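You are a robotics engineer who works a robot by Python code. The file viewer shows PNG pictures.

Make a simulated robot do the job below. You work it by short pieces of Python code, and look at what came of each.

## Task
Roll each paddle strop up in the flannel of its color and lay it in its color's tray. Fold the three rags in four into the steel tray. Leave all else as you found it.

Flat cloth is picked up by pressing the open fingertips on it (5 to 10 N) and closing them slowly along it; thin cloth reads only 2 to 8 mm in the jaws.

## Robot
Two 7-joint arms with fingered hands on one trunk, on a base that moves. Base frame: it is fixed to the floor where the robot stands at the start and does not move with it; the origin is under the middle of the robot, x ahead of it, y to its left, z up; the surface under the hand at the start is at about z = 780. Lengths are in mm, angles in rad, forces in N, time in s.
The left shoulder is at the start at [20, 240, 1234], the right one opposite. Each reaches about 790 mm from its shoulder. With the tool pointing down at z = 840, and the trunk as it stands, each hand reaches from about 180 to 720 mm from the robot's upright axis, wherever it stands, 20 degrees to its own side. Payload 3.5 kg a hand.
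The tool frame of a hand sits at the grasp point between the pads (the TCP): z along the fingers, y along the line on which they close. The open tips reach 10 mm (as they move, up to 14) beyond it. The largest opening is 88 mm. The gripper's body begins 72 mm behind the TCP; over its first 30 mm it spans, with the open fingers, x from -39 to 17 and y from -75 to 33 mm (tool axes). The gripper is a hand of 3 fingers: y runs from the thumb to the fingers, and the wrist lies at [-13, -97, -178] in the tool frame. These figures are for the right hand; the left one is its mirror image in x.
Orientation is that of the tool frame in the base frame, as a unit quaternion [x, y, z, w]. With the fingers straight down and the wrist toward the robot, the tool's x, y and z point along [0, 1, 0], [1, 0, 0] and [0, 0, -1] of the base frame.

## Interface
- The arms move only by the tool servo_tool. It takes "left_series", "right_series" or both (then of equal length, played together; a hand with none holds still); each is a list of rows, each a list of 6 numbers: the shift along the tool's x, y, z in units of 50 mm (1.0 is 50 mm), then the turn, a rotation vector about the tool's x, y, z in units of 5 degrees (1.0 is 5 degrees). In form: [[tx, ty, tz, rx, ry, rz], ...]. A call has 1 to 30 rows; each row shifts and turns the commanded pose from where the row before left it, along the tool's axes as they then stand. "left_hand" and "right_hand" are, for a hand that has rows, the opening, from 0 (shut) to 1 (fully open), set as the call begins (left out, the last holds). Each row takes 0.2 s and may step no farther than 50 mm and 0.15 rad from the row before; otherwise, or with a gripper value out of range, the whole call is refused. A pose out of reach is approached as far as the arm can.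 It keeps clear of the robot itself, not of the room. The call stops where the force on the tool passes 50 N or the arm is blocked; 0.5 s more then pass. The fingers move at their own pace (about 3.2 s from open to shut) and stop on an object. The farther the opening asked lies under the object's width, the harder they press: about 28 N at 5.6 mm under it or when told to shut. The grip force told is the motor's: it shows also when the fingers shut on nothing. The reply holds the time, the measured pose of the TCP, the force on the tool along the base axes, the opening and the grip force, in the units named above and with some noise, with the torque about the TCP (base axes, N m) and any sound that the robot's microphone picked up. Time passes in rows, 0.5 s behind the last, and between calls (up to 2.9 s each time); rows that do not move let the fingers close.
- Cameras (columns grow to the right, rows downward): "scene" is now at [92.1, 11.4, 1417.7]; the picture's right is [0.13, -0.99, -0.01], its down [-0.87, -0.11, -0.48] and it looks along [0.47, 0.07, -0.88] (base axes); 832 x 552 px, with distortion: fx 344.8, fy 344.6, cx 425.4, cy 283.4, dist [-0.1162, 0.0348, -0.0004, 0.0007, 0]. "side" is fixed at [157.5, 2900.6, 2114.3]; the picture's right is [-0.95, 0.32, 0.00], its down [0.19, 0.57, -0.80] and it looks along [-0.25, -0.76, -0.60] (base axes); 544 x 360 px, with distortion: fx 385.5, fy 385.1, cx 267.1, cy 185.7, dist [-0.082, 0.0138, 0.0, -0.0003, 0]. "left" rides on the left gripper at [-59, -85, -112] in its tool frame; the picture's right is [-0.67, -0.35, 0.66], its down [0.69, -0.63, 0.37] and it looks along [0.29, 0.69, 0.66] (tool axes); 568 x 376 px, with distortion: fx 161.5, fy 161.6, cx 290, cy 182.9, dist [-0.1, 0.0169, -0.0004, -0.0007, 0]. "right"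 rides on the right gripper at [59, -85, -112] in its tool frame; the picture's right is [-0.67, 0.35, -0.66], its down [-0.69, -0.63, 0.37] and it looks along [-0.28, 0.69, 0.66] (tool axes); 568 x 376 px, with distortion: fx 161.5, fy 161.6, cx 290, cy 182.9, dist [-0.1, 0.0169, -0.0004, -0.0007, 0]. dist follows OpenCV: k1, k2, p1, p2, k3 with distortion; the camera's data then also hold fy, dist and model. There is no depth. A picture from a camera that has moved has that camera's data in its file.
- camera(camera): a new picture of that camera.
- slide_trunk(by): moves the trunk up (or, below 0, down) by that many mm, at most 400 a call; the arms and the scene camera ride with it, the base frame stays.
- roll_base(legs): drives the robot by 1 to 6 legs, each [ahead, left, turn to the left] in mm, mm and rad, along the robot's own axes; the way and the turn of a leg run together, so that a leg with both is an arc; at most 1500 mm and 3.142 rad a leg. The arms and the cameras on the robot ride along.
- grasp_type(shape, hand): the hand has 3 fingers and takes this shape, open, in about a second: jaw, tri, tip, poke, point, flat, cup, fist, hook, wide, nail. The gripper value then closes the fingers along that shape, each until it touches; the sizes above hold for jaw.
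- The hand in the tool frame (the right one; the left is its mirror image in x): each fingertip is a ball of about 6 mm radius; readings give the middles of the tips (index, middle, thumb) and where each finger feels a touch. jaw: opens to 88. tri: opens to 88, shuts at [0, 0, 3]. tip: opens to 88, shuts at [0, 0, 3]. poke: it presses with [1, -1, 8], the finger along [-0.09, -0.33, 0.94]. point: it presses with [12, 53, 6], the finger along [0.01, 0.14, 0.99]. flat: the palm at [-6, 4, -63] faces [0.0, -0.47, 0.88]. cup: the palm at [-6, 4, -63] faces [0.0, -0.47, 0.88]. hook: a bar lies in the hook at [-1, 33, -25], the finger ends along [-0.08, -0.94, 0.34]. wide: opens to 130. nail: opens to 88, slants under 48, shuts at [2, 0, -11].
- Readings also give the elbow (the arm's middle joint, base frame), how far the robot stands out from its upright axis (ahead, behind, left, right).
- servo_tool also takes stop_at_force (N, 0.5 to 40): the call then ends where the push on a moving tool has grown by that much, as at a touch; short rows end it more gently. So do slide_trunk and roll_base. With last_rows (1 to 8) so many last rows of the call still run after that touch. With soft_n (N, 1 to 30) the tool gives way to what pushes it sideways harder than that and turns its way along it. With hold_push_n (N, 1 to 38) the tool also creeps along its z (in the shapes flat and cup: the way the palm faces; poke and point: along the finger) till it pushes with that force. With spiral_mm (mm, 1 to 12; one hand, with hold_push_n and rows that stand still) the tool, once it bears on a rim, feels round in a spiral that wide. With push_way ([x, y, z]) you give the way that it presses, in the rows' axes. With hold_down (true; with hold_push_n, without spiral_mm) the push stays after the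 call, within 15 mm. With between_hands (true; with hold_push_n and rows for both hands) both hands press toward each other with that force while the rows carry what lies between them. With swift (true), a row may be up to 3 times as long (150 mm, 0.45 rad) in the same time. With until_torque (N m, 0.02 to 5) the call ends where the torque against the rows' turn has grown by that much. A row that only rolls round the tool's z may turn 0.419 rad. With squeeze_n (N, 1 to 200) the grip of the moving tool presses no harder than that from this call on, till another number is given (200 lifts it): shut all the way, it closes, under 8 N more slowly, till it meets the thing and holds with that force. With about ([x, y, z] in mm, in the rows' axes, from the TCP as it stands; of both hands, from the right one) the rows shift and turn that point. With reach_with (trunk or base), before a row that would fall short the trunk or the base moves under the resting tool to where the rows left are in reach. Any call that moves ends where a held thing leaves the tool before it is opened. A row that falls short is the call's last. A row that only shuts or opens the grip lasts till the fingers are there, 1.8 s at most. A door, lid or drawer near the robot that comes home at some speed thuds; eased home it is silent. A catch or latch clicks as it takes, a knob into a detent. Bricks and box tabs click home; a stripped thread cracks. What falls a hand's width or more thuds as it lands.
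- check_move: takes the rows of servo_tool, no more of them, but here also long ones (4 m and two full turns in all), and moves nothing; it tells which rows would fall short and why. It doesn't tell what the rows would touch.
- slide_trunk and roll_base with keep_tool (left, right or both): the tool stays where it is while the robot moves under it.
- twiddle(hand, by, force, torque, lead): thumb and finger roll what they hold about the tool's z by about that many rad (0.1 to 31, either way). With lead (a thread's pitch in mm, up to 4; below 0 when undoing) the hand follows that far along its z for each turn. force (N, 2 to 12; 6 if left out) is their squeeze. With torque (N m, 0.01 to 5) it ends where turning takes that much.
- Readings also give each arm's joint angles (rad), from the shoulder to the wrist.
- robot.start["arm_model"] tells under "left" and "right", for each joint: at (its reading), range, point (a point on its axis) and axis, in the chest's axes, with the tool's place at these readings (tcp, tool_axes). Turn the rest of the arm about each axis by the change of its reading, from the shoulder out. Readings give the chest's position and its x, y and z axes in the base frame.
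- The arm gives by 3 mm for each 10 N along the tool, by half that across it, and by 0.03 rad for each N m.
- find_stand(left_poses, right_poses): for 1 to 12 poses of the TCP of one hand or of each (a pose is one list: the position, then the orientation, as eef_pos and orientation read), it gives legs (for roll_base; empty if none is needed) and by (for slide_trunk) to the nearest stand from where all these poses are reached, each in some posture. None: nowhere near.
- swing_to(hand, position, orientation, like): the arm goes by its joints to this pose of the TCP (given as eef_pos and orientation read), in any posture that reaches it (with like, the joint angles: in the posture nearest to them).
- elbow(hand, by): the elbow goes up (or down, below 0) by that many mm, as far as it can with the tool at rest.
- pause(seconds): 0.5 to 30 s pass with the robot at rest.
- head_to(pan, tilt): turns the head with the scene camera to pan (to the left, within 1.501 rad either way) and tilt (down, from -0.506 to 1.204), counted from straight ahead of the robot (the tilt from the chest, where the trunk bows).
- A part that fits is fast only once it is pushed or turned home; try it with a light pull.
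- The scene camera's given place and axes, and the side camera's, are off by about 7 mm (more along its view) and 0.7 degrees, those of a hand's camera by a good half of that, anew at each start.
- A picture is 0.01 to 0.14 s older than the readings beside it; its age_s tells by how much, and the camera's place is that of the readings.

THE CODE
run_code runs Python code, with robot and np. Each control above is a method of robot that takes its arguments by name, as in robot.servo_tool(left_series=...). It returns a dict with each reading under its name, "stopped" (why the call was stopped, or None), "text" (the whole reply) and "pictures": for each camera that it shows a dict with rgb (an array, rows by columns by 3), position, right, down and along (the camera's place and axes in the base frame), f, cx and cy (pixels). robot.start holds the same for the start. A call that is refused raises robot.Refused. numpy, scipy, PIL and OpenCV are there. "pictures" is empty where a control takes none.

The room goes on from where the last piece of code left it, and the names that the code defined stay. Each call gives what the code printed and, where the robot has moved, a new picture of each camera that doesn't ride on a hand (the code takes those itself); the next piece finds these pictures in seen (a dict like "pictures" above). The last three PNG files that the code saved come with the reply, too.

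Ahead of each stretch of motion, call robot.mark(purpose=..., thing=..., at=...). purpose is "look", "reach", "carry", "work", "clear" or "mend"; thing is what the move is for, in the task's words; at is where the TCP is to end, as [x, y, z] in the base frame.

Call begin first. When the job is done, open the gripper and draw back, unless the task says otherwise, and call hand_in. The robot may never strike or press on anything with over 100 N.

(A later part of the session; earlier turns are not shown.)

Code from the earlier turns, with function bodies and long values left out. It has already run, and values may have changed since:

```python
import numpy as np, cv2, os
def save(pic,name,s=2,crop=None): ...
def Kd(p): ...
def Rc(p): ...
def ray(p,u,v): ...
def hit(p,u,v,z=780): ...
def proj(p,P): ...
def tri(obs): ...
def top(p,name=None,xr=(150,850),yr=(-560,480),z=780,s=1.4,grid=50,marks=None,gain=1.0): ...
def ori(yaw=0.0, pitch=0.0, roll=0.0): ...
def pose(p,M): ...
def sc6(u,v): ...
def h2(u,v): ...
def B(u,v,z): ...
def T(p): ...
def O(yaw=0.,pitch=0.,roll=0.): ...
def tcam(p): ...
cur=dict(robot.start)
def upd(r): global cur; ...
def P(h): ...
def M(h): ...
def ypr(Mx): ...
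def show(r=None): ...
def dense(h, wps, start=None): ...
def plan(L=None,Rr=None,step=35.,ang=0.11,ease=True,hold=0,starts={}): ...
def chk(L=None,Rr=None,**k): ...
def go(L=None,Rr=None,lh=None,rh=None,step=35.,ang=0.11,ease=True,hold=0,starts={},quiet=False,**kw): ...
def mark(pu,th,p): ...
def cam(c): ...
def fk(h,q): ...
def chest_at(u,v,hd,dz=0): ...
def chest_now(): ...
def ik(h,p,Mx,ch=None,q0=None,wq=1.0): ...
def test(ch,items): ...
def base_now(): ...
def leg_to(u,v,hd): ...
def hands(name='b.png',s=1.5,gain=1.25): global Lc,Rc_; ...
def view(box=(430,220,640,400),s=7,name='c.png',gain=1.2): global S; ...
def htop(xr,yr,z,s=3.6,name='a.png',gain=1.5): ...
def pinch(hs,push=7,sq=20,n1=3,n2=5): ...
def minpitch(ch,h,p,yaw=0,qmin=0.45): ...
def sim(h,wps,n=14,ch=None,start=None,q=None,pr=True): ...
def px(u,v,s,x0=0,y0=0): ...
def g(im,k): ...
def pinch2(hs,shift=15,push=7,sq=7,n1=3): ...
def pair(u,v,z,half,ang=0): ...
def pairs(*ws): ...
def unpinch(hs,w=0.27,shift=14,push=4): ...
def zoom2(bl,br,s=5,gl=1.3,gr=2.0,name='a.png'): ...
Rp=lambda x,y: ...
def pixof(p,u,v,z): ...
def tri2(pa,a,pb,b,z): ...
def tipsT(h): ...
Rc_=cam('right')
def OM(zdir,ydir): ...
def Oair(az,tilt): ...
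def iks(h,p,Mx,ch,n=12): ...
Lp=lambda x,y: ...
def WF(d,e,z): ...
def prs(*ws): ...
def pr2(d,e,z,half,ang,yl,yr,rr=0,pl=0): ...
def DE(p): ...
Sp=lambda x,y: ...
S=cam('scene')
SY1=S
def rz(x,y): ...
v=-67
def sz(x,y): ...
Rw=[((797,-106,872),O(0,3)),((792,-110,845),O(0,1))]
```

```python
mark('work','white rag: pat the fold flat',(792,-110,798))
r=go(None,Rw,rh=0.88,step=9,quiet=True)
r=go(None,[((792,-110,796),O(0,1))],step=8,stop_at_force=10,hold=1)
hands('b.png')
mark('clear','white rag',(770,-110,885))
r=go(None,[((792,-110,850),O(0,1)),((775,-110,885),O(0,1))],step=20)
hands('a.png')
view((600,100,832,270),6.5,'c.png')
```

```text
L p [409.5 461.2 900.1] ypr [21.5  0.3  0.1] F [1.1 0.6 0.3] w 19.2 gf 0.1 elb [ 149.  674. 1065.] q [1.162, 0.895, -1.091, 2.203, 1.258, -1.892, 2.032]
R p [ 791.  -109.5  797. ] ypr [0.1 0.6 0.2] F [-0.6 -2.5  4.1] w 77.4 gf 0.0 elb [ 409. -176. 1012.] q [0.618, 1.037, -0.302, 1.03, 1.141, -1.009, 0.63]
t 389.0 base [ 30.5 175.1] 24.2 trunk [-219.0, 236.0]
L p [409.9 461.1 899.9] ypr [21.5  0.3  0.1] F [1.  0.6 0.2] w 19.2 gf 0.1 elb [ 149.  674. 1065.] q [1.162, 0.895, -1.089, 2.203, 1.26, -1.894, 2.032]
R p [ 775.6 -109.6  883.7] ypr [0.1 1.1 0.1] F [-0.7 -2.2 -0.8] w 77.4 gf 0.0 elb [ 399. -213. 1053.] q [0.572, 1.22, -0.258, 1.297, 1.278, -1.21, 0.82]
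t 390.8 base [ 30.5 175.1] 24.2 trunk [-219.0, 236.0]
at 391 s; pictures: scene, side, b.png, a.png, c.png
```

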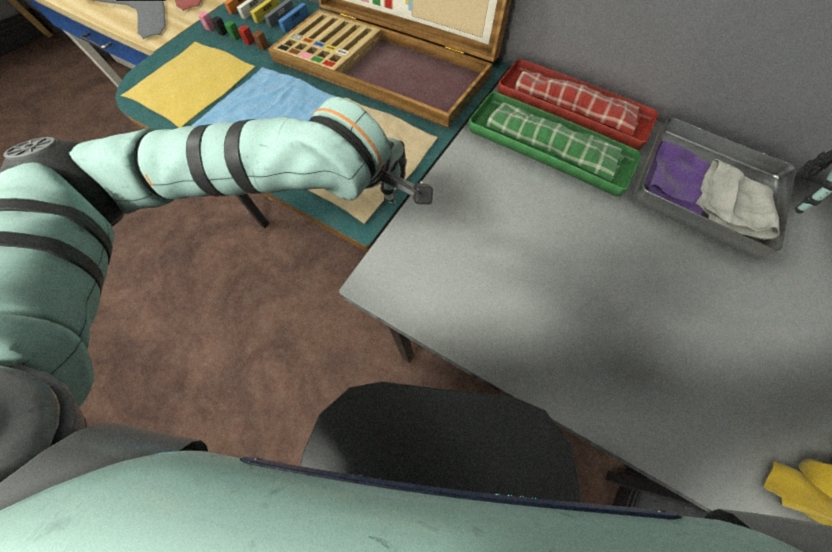

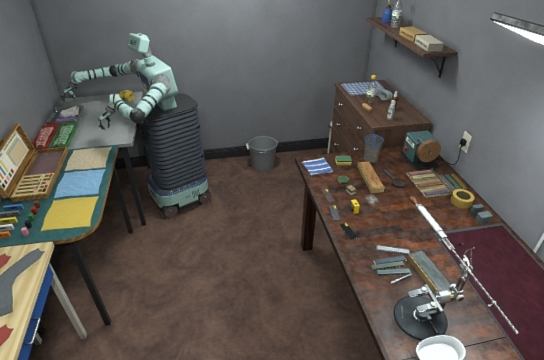

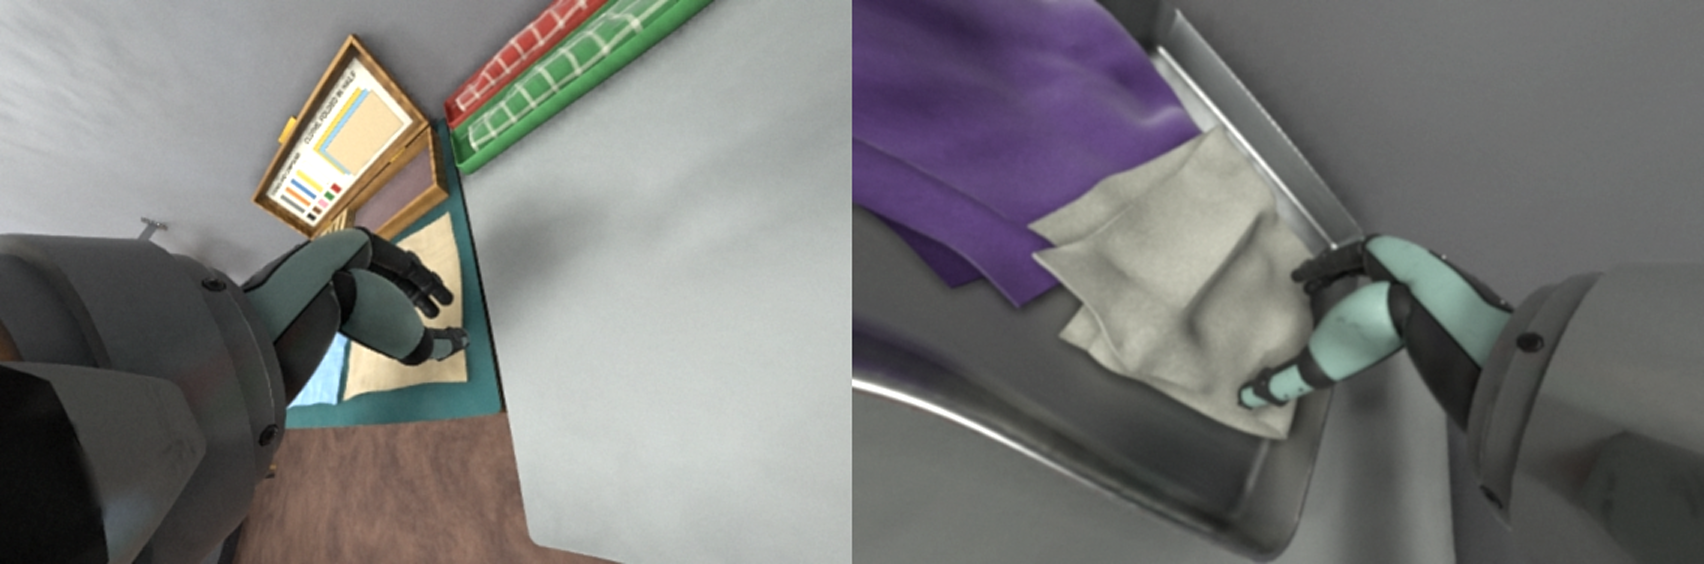

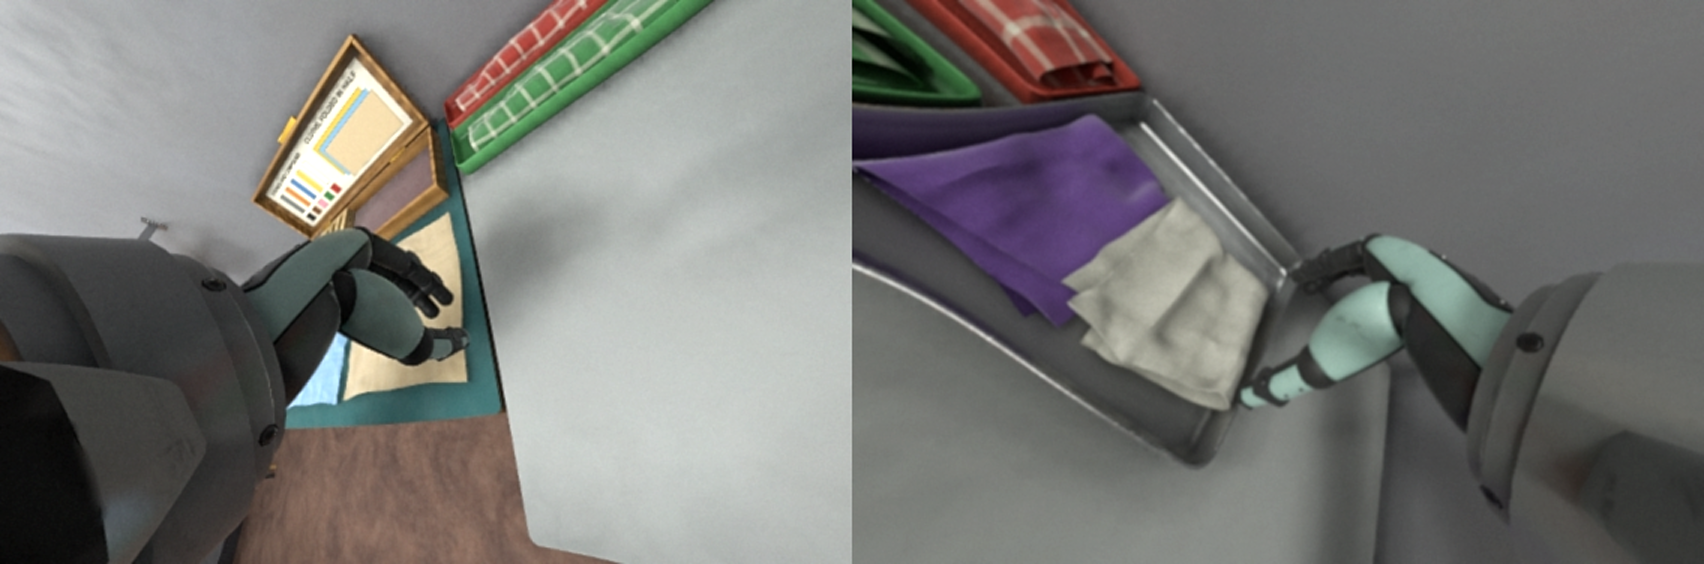

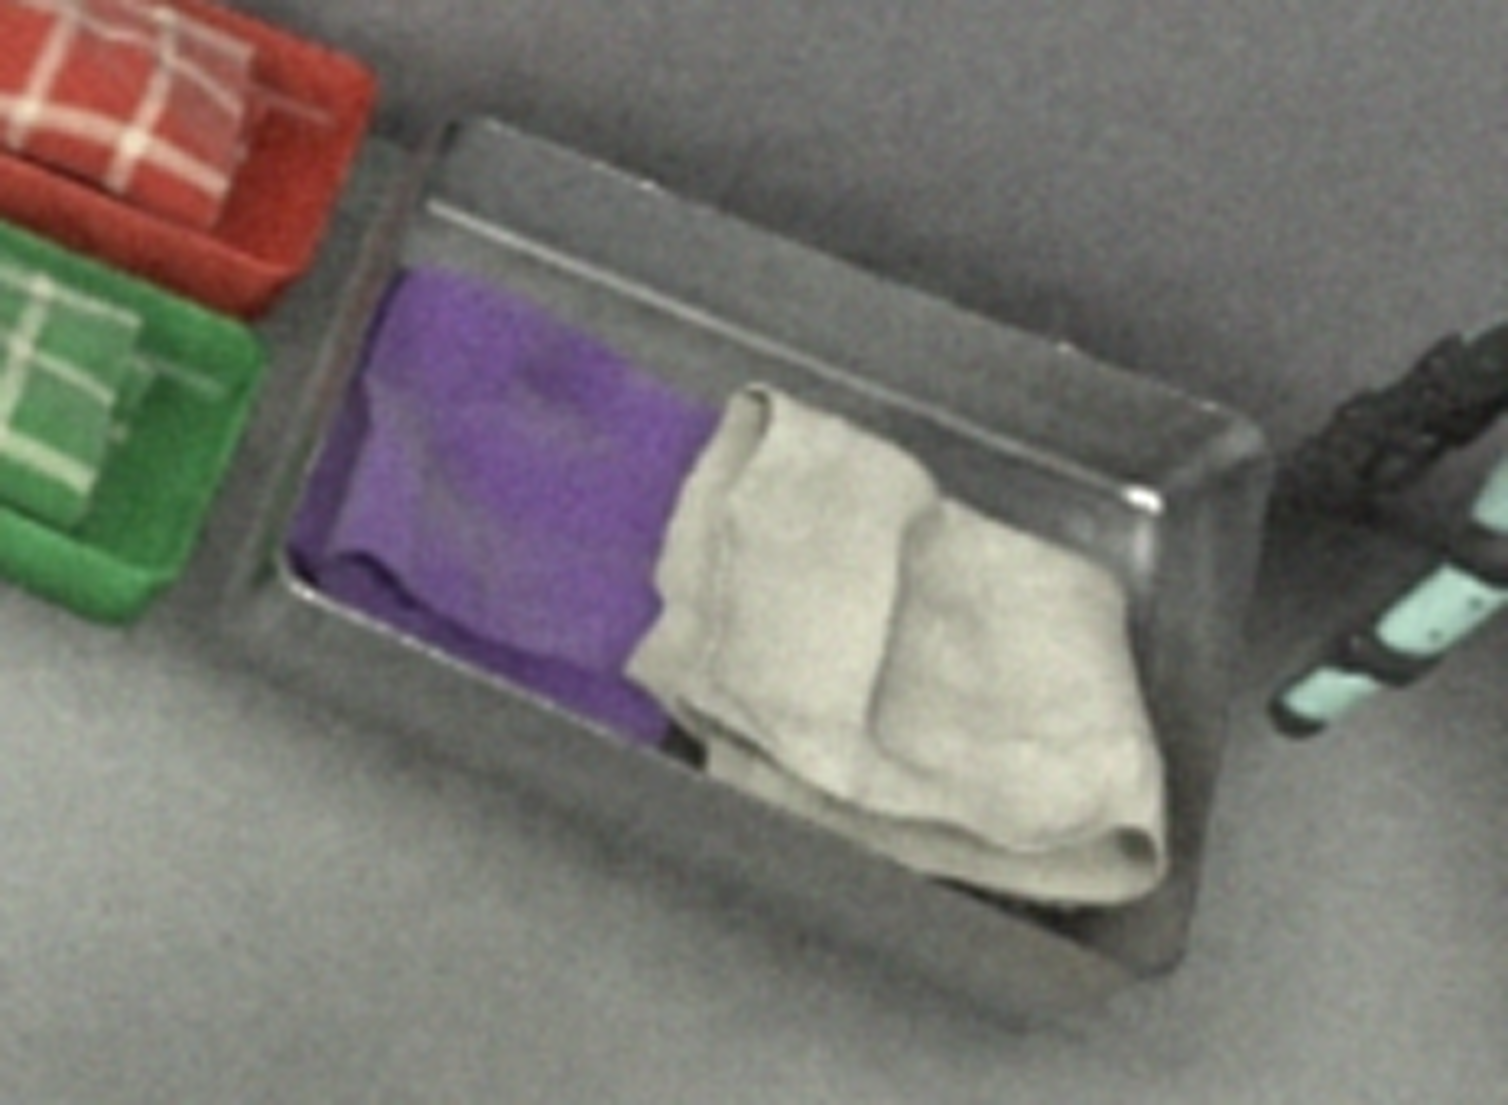

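```python
SY2=S
save(np.clip(SY2['rgb']*1.4,0,255).astype(np.uint8),'a.png',10,(750,445,832,535))
for n,a,b in [('C1',(SY1,690+105/9,330+545/9),(SY2,764.5,486.5)),('fold',(SY1,690+190/9,330+350/9),(SY2,774.5,461))]:
    print(n,tri([a,b]))
```

```text
C1 (array([ 319.7, -205.3,  786.5]), [0.7932700002532174, 0.7932700002531754])
fold (array([ 360. , -210.3,  788.7]), [0.9620651969161278, 0.9620651969160305])
at 391 s; pictures: a.png
```

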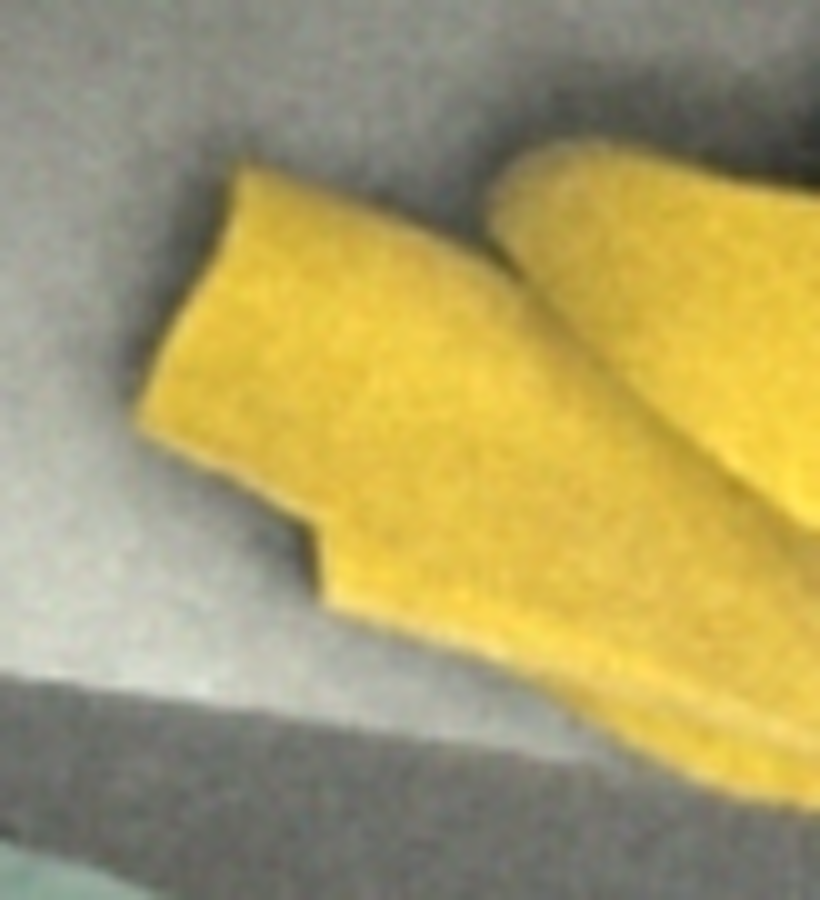

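```python
def WFb(b,d,e,z):
    a=np.radians(b[2]);return np.array([b[0]+d*np.cos(a)-e*np.sin(a),b[1]+d*np.sin(a)+e*np.cos(a),z])
qn=[0.7,0.9,-0.4,1.9,1.3,-1.9,1.5]
for b,dz in [((-120,90,15),-90),((-100,100,18),0),((-120,60,12),0)]:
    ch=chest_at(*b,dz);print(b,dz)
    wps=[((340,-215,795),O(0)),((345,-205,880),O(0)),((420,-130,1020),O(5)),(WFb(b,640,-220,1150),O(b[2])),(WFb(b,540,-110,950),O(b[2])),(WFb(b,420,10,800),O(b[2]))]
    try:
        sim('right',wps,n=10,ch=ch,start=(np.array([400,-200,880.]),O(0)),q=qn)
    except Exception as e: print(e)
```

```text
(-120, 90, 15) -90
[ 400. -200.  880.] 0.1 [  75. -375.  993.] [ 303. -213. 1058.] [0.09, 1.05, 0.02, 2.05, 1.18, -1.6, 1.18]
[ 352. -212.  809.] 0.0 [  12. -376.  966.] [ 255. -225.  986.] [-0.14, 0.95, 0.02, 2.1, 0.95, -1.4, 1.09]
[ 340. -215.  800.] 0.0 [  -2. -377.  964.] [ 243. -227.  978.] [-0.19, 0.93, 0.02, 2.12, 0.91, -1.37, 1.08]
[ 343. -208.  858.] 0.0 [  19. -391.  991.] [ 246. -221. 1035.] [-0.15, 1.04, 0.09, 2.22, 1.1, -1.53, 1.2]
[ 363. -186.  932.] 0.0 [  70. -398. 1036.] [ 267. -202. 1109.] [0.04, 1.2, 0.1, 2.24, 1.36, -1.69, 1.33]
[ 420. -130. 1020.] 0.0 [ 165. -359. 1081.] [ 325. -151. 1198.] [0.6, 1.24, -0.17, 2.06, 1.62, -1.92, 1.44]
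[ 517.  -24. 1117.] 0.0 [ 268. -229. 1129.] [ 424.  -55. 1295.] [1.23, 0.91, -0.43, 1.51, 1.63, -2.11, 1.32]
[ 546.   63. 1135.] 0.0 [ 287. -145. 1155.] [ 456.   26. 1313.] [1.43, 0.68, -0.51, 1.19, 1.49, -2.01, 1.18]
[460. 108. 993.] 0.0 [ 267. -172. 1056.] [ 370.   71. 1171.] [1.1, 0.65, -0.64, 1.68, 1.34, -1.99, 1.53]
[374. 157. 885.] 0.0 [ 236. -153.  986.] [ 284.  119. 1062.] [0.91, 0.51, -0.83, 1.85, 1.09, -1.99, 1.76]
[283. 208. 800.] 0.0 [ 194. -113.  934.] [193. 171. 978.] [0.79, 0.31, -1.06, 1.83, 0.84, -2.01, 1.96]
(-100, 100, 18) 0
[ 400. -200.  880.] 0.1 [  63. -370. 1076.] [ 303. -213. 1058.] [-0.14, 1.03, -0.05, 2.0, 0.9, -1.26, 1.13]
[ 352. -212.  809.] 0.0 [  12. -363. 1053.] [ 255. -225.  986.] [-0.3, 0.92, -0.1, 1.96, 0.66, -1.05, 1.06]
[ 340. -215.  800.] 0.0 [   1. -363. 1052.] [ 243. -227.  978.] [-0.34, 0.9, -0.1, 1.97, 0.62, -1.02, 1.06]
[ 343. -208.  858.] 0.0 [  10. -379. 1077.] [ 246. -221. 1035.] [-0.35, 0.99, -0.01, 2.12, 0.77, -1.18, 1.15]
[ 363. -187.  932.] 0.0 [  50. -392. 1111.] [ 267. -203. 1109.] [-0.26, 1.14, 0.06, 2.23, 1.02, -1.37, 1.25]
[ 420. -130. 1020.] 0.0 [ 145. -369. 1144.] [ 325. -151. 1198.] [0.21, 1.26, -0.09, 2.17, 1.34, -1.64, 1.38]
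[ 531.    6. 1117.] 0.0 [ 282. -229. 1164.] [ 440.  -27. 1295.] [0.98, 0.93, -0.42, 1.67, 1.47, -1.93, 1.3]
[ 568.  108. 1135.] 0.0 [ 312. -131. 1188.] [ 479.   66. 1313.] [1.23, 0.67, -0.53, 1.31, 1.34, -1.85, 1.15]
[479. 148. 993.] 0.0 [ 277. -146. 1094.] [ 391.  106. 1171.] [0.93, 0.6, -0.68, 1.65, 1.09, -1.78, 1.42]
[390. 193. 885.] 0.0 [ 233. -127. 1031.] [ 302.  151. 1062.] [0.75, 0.44, -0.88, 1.71, 0.78, -1.73, 1.6]
[296. 239. 800.] 0.0 [183. -89. 989.] [208. 197. 978.] [0.63, 0.25, -1.08, 1.6, 0.51, -1.68, 1.78]
(-120, 60, 12) 0
[ 400. -200.  880.] 0.1 [  79. -392. 1069.] [ 303. -213. 1058.] [0.23, 1.0, -0.38, 1.9, 0.89, -1.34, 1.24]
[ 352. -212.  809.] 0.0 [  32. -395. 1047.] [ 255. -225.  986.] [0.05, 0.95, -0.42, 1.89, 0.65, -1.14, 1.23]
[ 340. -215.  800.] 0.0 [  21. -397. 1045.] [ 243. -227.  978.] [0.01, 0.95, -0.42, 1.9, 0.61, -1.12, 1.24]
[ 343. -208.  858.] 0.0 [  32. -410. 1067.] [ 246. -221. 1035.] [0.03, 1.03, -0.35, 2.05, 0.77, -1.29, 1.3]
[ 364. -185.  932.] 0.0 [  72. -411. 1093.] [ 267. -201. 1109.] [0.19, 1.1, -0.32, 2.14, 1.02, -1.51, 1.37]
[ 420. -130. 1020.] 0.0 [ 156. -369. 1118.] [ 325. -151. 1198.] [0.59, 1.05, -0.4, 2.02, 1.3, -1.78, 1.42]
[ 515.  -65. 1117.] 0.0 [ 241. -278. 1168.] [ 421.  -94. 1295.] [1.06, 0.85, -0.48, 1.56, 1.42, -1.89, 1.25]
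[ 543.   -4. 1135.] 0.0 [ 265. -217. 1188.] [ 451.  -36. 1313.] [1.23, 0.68, -0.54, 1.32, 1.35, -1.85, 1.16]
[460.  47. 993.] 0.0 [ 229. -226. 1096.] [ 368.   15. 1171.] [0.93, 0.6, -0.69, 1.65, 1.09, -1.78, 1.42]
[377. 101. 885.] 0.0 [ 189. -201. 1033.] [ 285.   68. 1062.] [0.75, 0.45, -0.88, 1.71, 0.79, -1.72, 1.61]
[289. 157. 800.] 0.0 [ 143. -158.  990.] [197. 124. 978.] [0.64, 0.25, -1.09, 1.6, 0.51, -1.68, 1.78]
at 391 s; pictures: none, as the robot has not moved
```

```python
for b,dz in [((-100,165,12),-90),((-90,175,10),-90),((-90,175,10),-30)]:
    ch=chest_at(*b,dz);print(b,dz)
    wps=[((340,-215,795),O(0)),((350,-205,880),O(0)),((440,-130,1020),O(5)),(WFb(b,630,-270,1150),O(b[2])),(WFb(b,530,-170,950),O(b[2])),(WFb(b,420,-50,800),O(b[2]))]
    sim('right',wps,n=10,ch=ch,start=(np.array([400,-200,880.]),O(0)),q=qn)
print(cur['right_joint angles'])
```

```text
(-100, 165, 12) -90
[ 400. -200.  880.] 0.1 [  44. -308.  977.] [ 303. -213. 1058.] [-0.01, 0.98, 0.22, 1.98, 1.25, -1.57, 0.89]
[ 352. -212.  809.] 0.0 [ -21. -296.  948.] [ 255. -225.  986.] [-0.22, 0.84, 0.24, 2.02, 1.07, -1.37, 0.74]
[ 340. -215.  800.] 0.0 [ -34. -294.  946.] [ 244. -227.  978.] [-0.26, 0.82, 0.25, 2.03, 1.05, -1.34, 0.72]
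[ 347. -208.  858.] 0.0 [ -15. -314.  973.] [ 250. -221. 1035.] [-0.23, 0.93, 0.3, 2.12, 1.2, -1.49, 0.86]
[ 374. -186.  932.] 0.0 [  38. -332. 1019.] [ 278. -202. 1109.] [-0.07, 1.13, 0.29, 2.13, 1.42, -1.64, 1.03]
[ 440. -130. 1020.] 0.0 [ 140. -310. 1074.] [ 345. -151. 1198.] [0.47, 1.25, -0.01, 1.96, 1.63, -1.82, 1.18]
[ 536.  -30. 1117.] 0.0 [ 258. -198. 1125.] [ 442.  -58. 1295.] [1.16, 0.98, -0.34, 1.48, 1.65, -2.06, 1.17]
[ 564.   51. 1135.] 0.0 [ 287. -127. 1147.] [ 472.   18. 1313.] [1.36, 0.78, -0.44, 1.26, 1.54, -2.03, 1.12]
[482.  93. 993.] 0.0 [ 256. -162. 1048.] [ 390.   61. 1171.] [0.99, 0.77, -0.53, 1.77, 1.38, -1.97, 1.44]
[402. 144. 885.] 0.0 [ 223. -148.  978.] [ 310.  112. 1062.] [0.78, 0.65, -0.72, 1.96, 1.1, -1.96, 1.65]
[321. 203. 800.] 0.0 [ 186. -108.  923.] [229. 171. 978.] [0.66, 0.45, -0.95, 1.96, 0.81, -1.97, 1.83]
(-90, 175, 10) -90
[ 400. -200.  880.] 0.1 [  42. -302.  978.] [ 303. -213. 1058.] [0.01, 0.98, 0.2, 1.98, 1.26, -1.56, 0.87]
[ 352. -212.  809.] 0.0 [ -23. -289.  949.] [ 255. -225.  986.] [-0.21, 0.85, 0.22, 2.01, 1.08, -1.36, 0.71]
[ 340. -215.  800.] 0.0 [ -36. -287.  947.] [ 244. -227.  978.] [-0.25, 0.83, 0.23, 2.02, 1.06, -1.33, 0.69]
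[ 347. -208.  858.] 0.0 [ -17. -307.  974.] [ 250. -221. 1035.] [-0.22, 0.94, 0.29, 2.11, 1.21, -1.47, 0.84]
[ 374. -186.  932.] 0.0 [  35. -327. 1020.] [ 277. -202. 1109.] [-0.05, 1.13, 0.27, 2.12, 1.43, -1.62, 1.0]
[ 440. -130. 1020.] 0.0 [ 137. -306. 1074.] [ 345. -151. 1198.] [0.49, 1.25, -0.03, 1.96, 1.64, -1.81, 1.16]
[ 539.  -39. 1117.] 0.0 [ 256. -200. 1126.] [ 445.  -65. 1295.] [1.17, 0.98, -0.35, 1.48, 1.65, -2.05, 1.15]
[ 569.   38. 1135.] 0.0 [ 286. -131. 1148.] [ 476.    8. 1313.] [1.36, 0.78, -0.45, 1.26, 1.54, -2.03, 1.13]
[489.  83. 993.] 0.0 [ 254. -165. 1049.] [ 396.   54. 1171.] [0.99, 0.78, -0.54, 1.77, 1.39, -1.97, 1.44]
[411. 137. 885.] 0.0 [ 222. -150.  979.] [ 318.  108. 1062.] [0.79, 0.65, -0.72, 1.96, 1.1, -1.95, 1.66]
[332. 199. 800.] 0.0 [ 187. -108.  924.] [239. 169. 978.] [0.66, 0.46, -0.96, 1.96, 0.81, -1.97, 1.83]
(-90, 175, 10) -30
[ 400. -200.  880.] 0.1 [  33. -308. 1045.] [ 303. -213. 1058.] [-0.03, 1.03, 0.03, 1.89, 1.1, -1.28, 0.84]
[ 352. -212.  809.] 0.0 [ -20. -299. 1022.] [ 255. -225.  986.] [-0.22, 0.92, 0.02, 1.88, 0.92, -1.06, 0.72]
[ 340. -215.  800.] 0.0 [ -32. -298. 1021.] [ 244. -227.  978.] [-0.26, 0.91, 0.03, 1.89, 0.9, -1.03, 0.71]
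[ 347. -208.  858.] 0.0 [ -21. -315. 1046.] [ 250. -221. 1035.] [-0.25, 1.01, 0.1, 2.01, 1.02, -1.18, 0.83]
[ 374. -186.  932.] 0.0 [  22. -330. 1083.] [ 277. -202. 1109.] [-0.12, 1.16, 0.11, 2.07, 1.23, -1.35, 0.96]
[ 440. -130. 1020.] 0.0 [ 120. -310. 1117.] [ 345. -151. 1198.] [0.38, 1.23, -0.1, 1.97, 1.46, -1.61, 1.09]
[ 539.  -39. 1117.] 0.0 [ 242. -213. 1155.] [ 445.  -65. 1295.] [1.03, 0.98, -0.38, 1.55, 1.54, -1.89, 1.11]
[ 569.   38. 1135.] 0.0 [ 278. -146. 1172.] [ 476.    8. 1313.] [1.23, 0.79, -0.48, 1.35, 1.46, -1.9, 1.11]
[489.  83. 993.] 0.0 [ 239. -169. 1080.] [ 396.   54. 1171.] [0.88, 0.75, -0.59, 1.76, 1.22, -1.81, 1.37]
[411. 137. 885.] 0.0 [ 200. -150. 1012.] [ 318.  108. 1062.] [0.69, 0.61, -0.77, 1.88, 0.9, -1.77, 1.56]
[332. 199. 800.] 0.0 [ 161. -107.  963.] [239. 169. 978.] [0.57, 0.42, -0.99, 1.82, 0.59, -1.74, 1.72]
[0.572, 1.22, -0.258, 1.297, 1.278, -1.21, 0.82]
at 391 s; pictures: none, as the robot has not moved
```

```python
mark('reach','yellow rag: its free corner',(345,-215,850))
r=upd(robot.roll_base(legs=[leg_to(-90,175,10)])); show(r)
bu,bv,bh=base_now()
r=go(None,[((450,-250,880),O(-6)),((350,-218,860),O(0))],rh=0.26,step=28)
hands('a.png',gain=1.5)
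top(Rc_,'c.png',xr=(270,500),yr=(-420,-160),z=795,s=5,gain=1.5)
view((640,230,832,380),7,'b.png',gain=1.5)
```

```text
L p [346.8 360.  899.8] ypr [7.4 0.4 0.1] F [0.7 1.  0.5] w 19.2 gf 0.1 elb [ 146.  630. 1065.] q [1.162, 0.895, -1.089, 2.203, 1.26, -1.892, 2.032]
R p [ 562.7 -282.5  883.4] ypr [-14.    1.    0.1] F [-1.  -3.1  0. ] w 77.4 gf 0.0 elb [ 173. -291. 1053.] q [0.574, 1.218, -0.26, 1.293, 1.278, -1.21, 0.817]
t 392.6 base [-88.4 175.8] 9.9 trunk [-219.0, 236.0]
L p [346.9 359.8 900.1] ypr [7.4 0.4 0.1] F [-1.3  0.1  1.2] w 19.2 gf 0.2 elb [ 146.  629. 1065.] q [1.162, 0.895, -1.089, 2.199, 1.26, -1.89, 2.028]
R p [ 350.  -217.7  860.4] ypr [-0.3  0.3 -0.2] F [-1.3 -1.8  1.2] w 24.6 gf 0.0 elb [  -3. -351. 1100.] q [-0.504, 1.37, 0.33, 2.164, 1.14, -1.005, 1.021]
t 395.1 base [-88.2 175.9] 9.9 trunk [-219.0, 236.0]
at 395 s; pictures: scene, side, a.png, c.png, b.png
```

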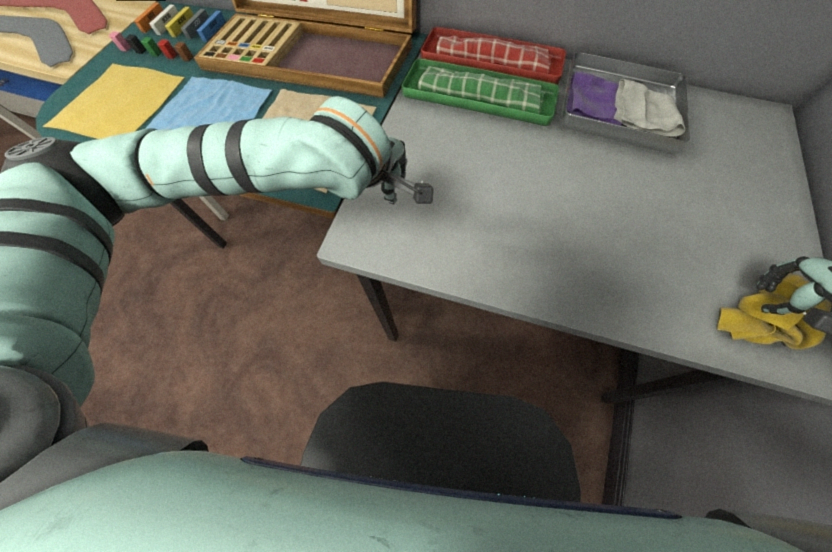

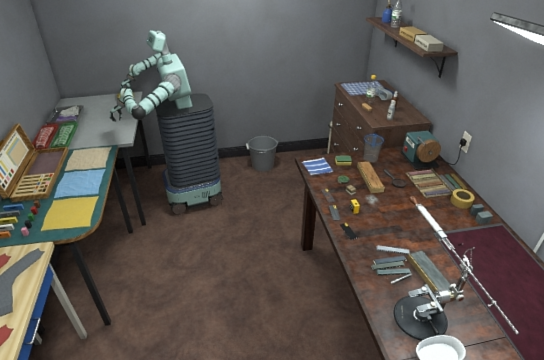

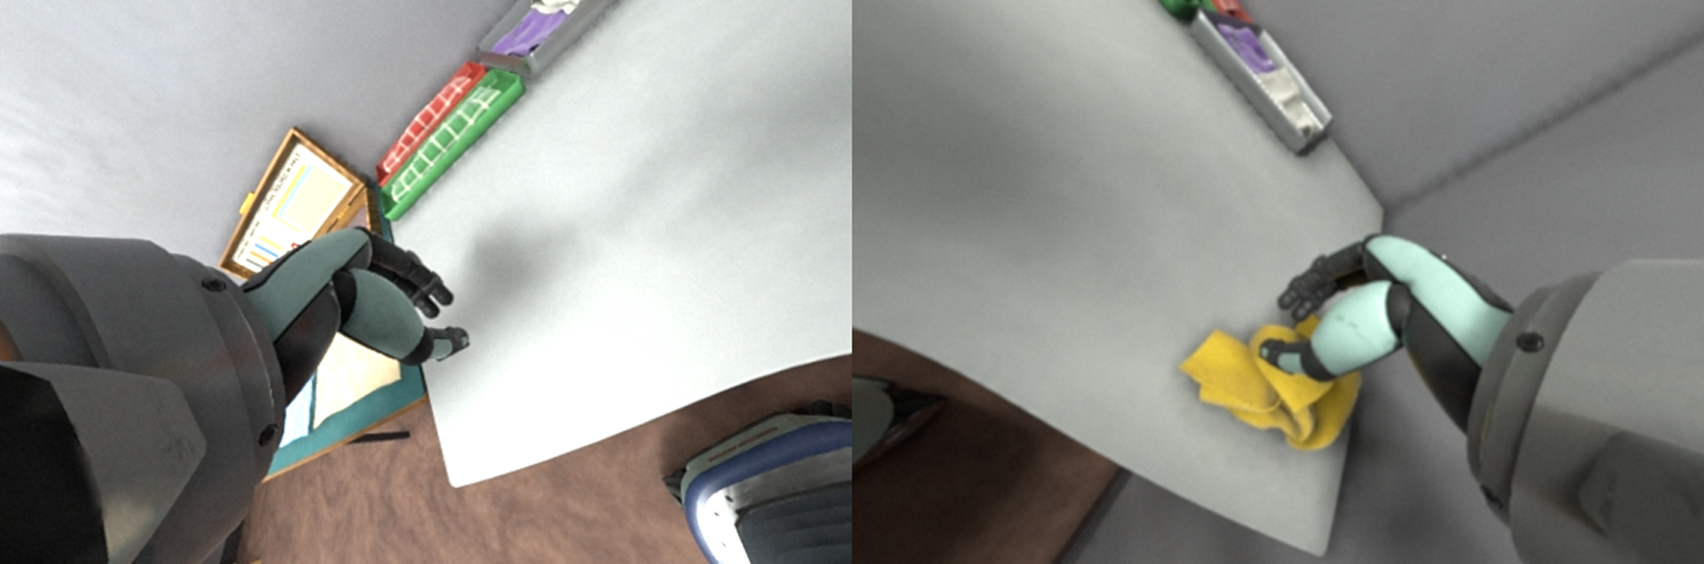

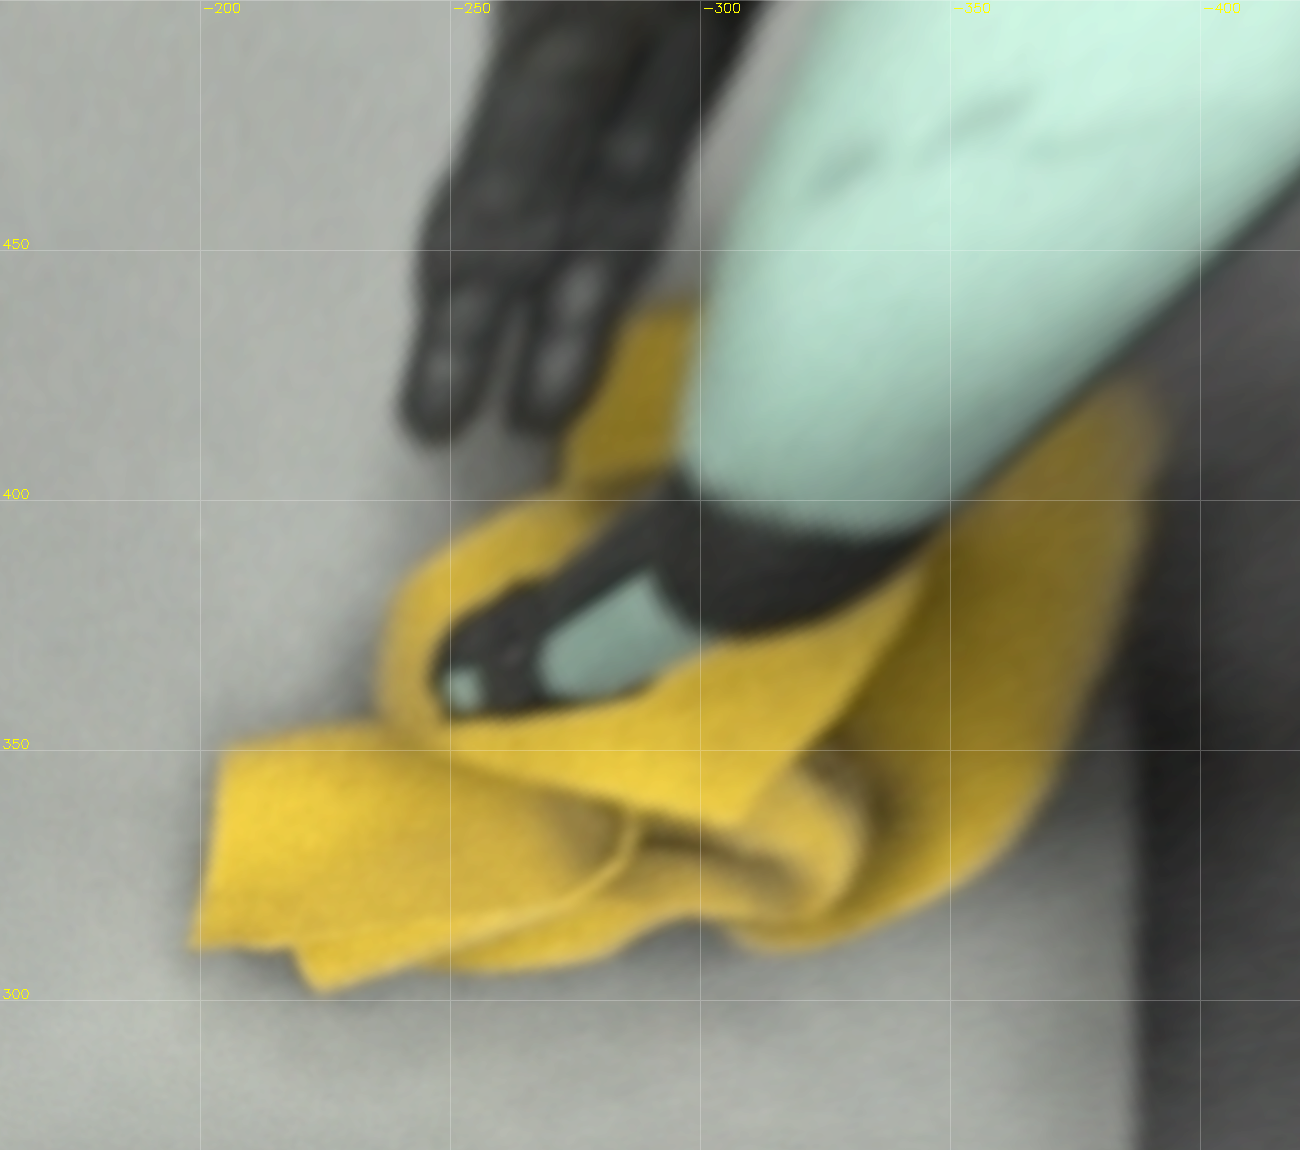

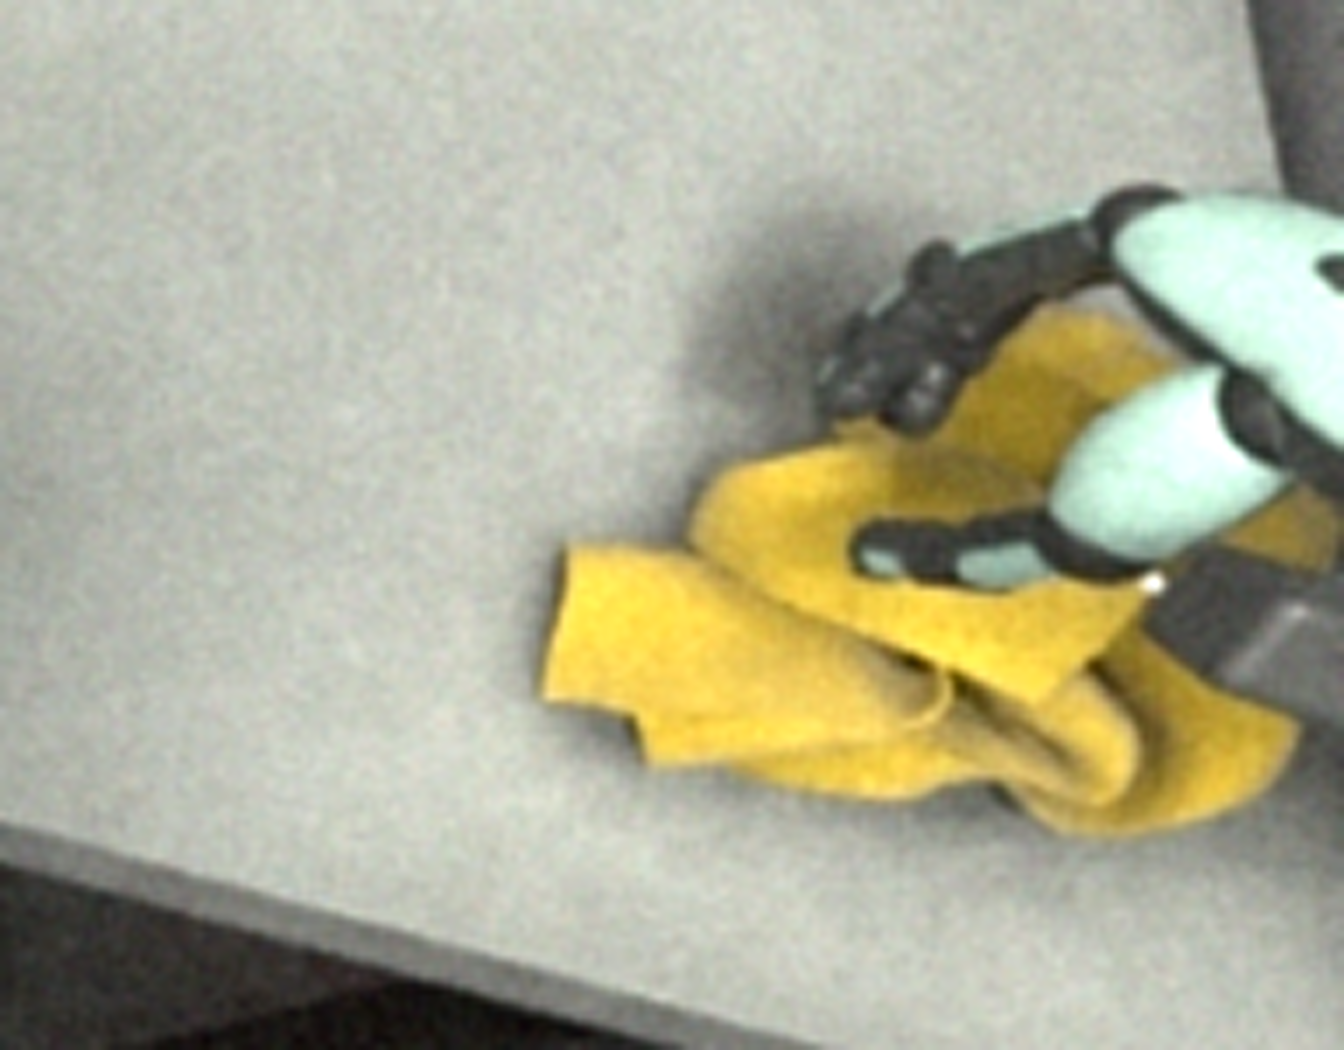

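```python
save(np.clip(Rc_['rgb']*1.5,0,255).astype(np.uint8),'a.png',12,(205,205,325,305))
def sz(x,y): return (S,640+x/7,230+y/7)
for n,a,b in [('C1',sz(544,698),rz(1177.5,367.5)),('fold',sz(567,547),rz(1216,329)),('2nd',sz(648,766),rz(1200,400)),('C0',sz(1045,702),rz(1291,415))]:
    print(n,tri([a,b]), hit(b[0],b[1],b[2],785),hit(b[0],b[1],b[2],792))
```

```text
C1 (array([ 311.2, -196.9,  796.9]), [1.8467217991003797, 1.8467217991003066]) [ 312.6 -200.3  785. ] [ 310.8 -198.7  792. ]
fold (array([ 352.8, -205.1,  794.3]), [2.3889270211427984, 2.3889270211428637]) [ 354.7 -207.8  785. ] [ 351.3 -205.9  792. ]
2nd (array([ 302.6, -223.3,  795.1]), [1.6405927695793894, 1.6405927695793365]) [ 303.4 -227.9  785. ] [ 301.9 -225.3  792. ]
C0 (array([ 301.4, -238.9,  874.2]), [0.19930783195672533, 0.19930783195667878]) [ 334.7 -312.5  785. ] [ 332.1 -306.8  792. ]
at 395 s; pictures: a.png
```

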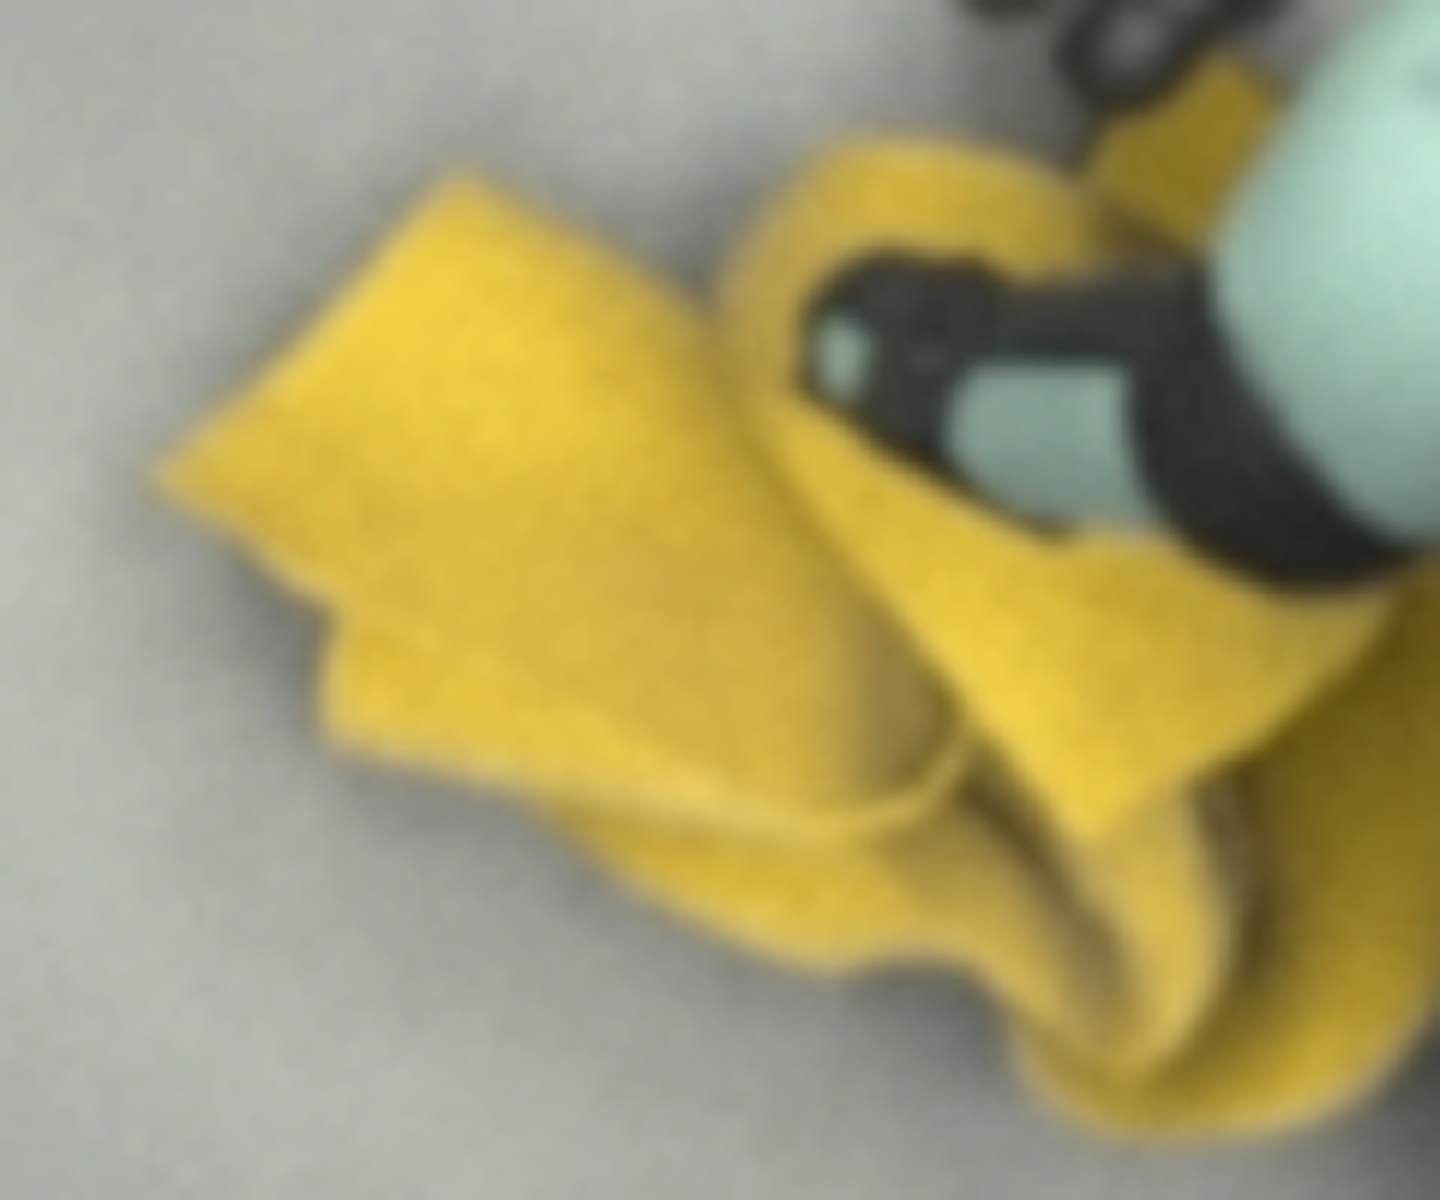

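```python
mark('reach','yellow rag: its free corner',(331,-209,795))
r=go(None,[((334,-210,825),O(-8)),((331,-209,801),O(-10))],rh=0.21,step=16)
hands('b.png',gain=1.5)
save(np.clip(Rc_['rgb']*1.5,0,255).astype(np.uint8),'a.png',10,(215,170,345,300))
print(tipsT('right'))
top(Rc_,'c.png',xr=(280,400),yr=(-300,-170),z=790,s=8,gain=1.5,grid=10,marks=[t[:2] for t in tipsT('right')])
```

```text
L p [346.8 359.9 900.1] ypr [7.4 0.4 0.1] F [-1.2  0.2  1.3] w 19.2 gf 0.0 elb [ 146.  629. 1065.] q [1.162, 0.895, -1.089, 2.199, 1.26, -1.89, 2.028]
R p [ 330.8 -209.   801. ] ypr [-9.8 -0.2  0.3] F [-1.9 -1.2  1.7] w 20.2 gf 0.1 elb [ -17. -338. 1043.] q [-0.4, 1.194, 0.119, 2.182, 0.869, -1.131, 1.269]
t 396.4 base [-88.2 175.9] 9.9 trunk [-219.0, 236.0]
[array([ 346.6, -206.8,  797.3]), array([ 344. , -219.8,  797.8]), array([ 315.6, -206.5,  799.4])]
at 397 s; pictures: scene, side, b.png, a.png, c.png
```

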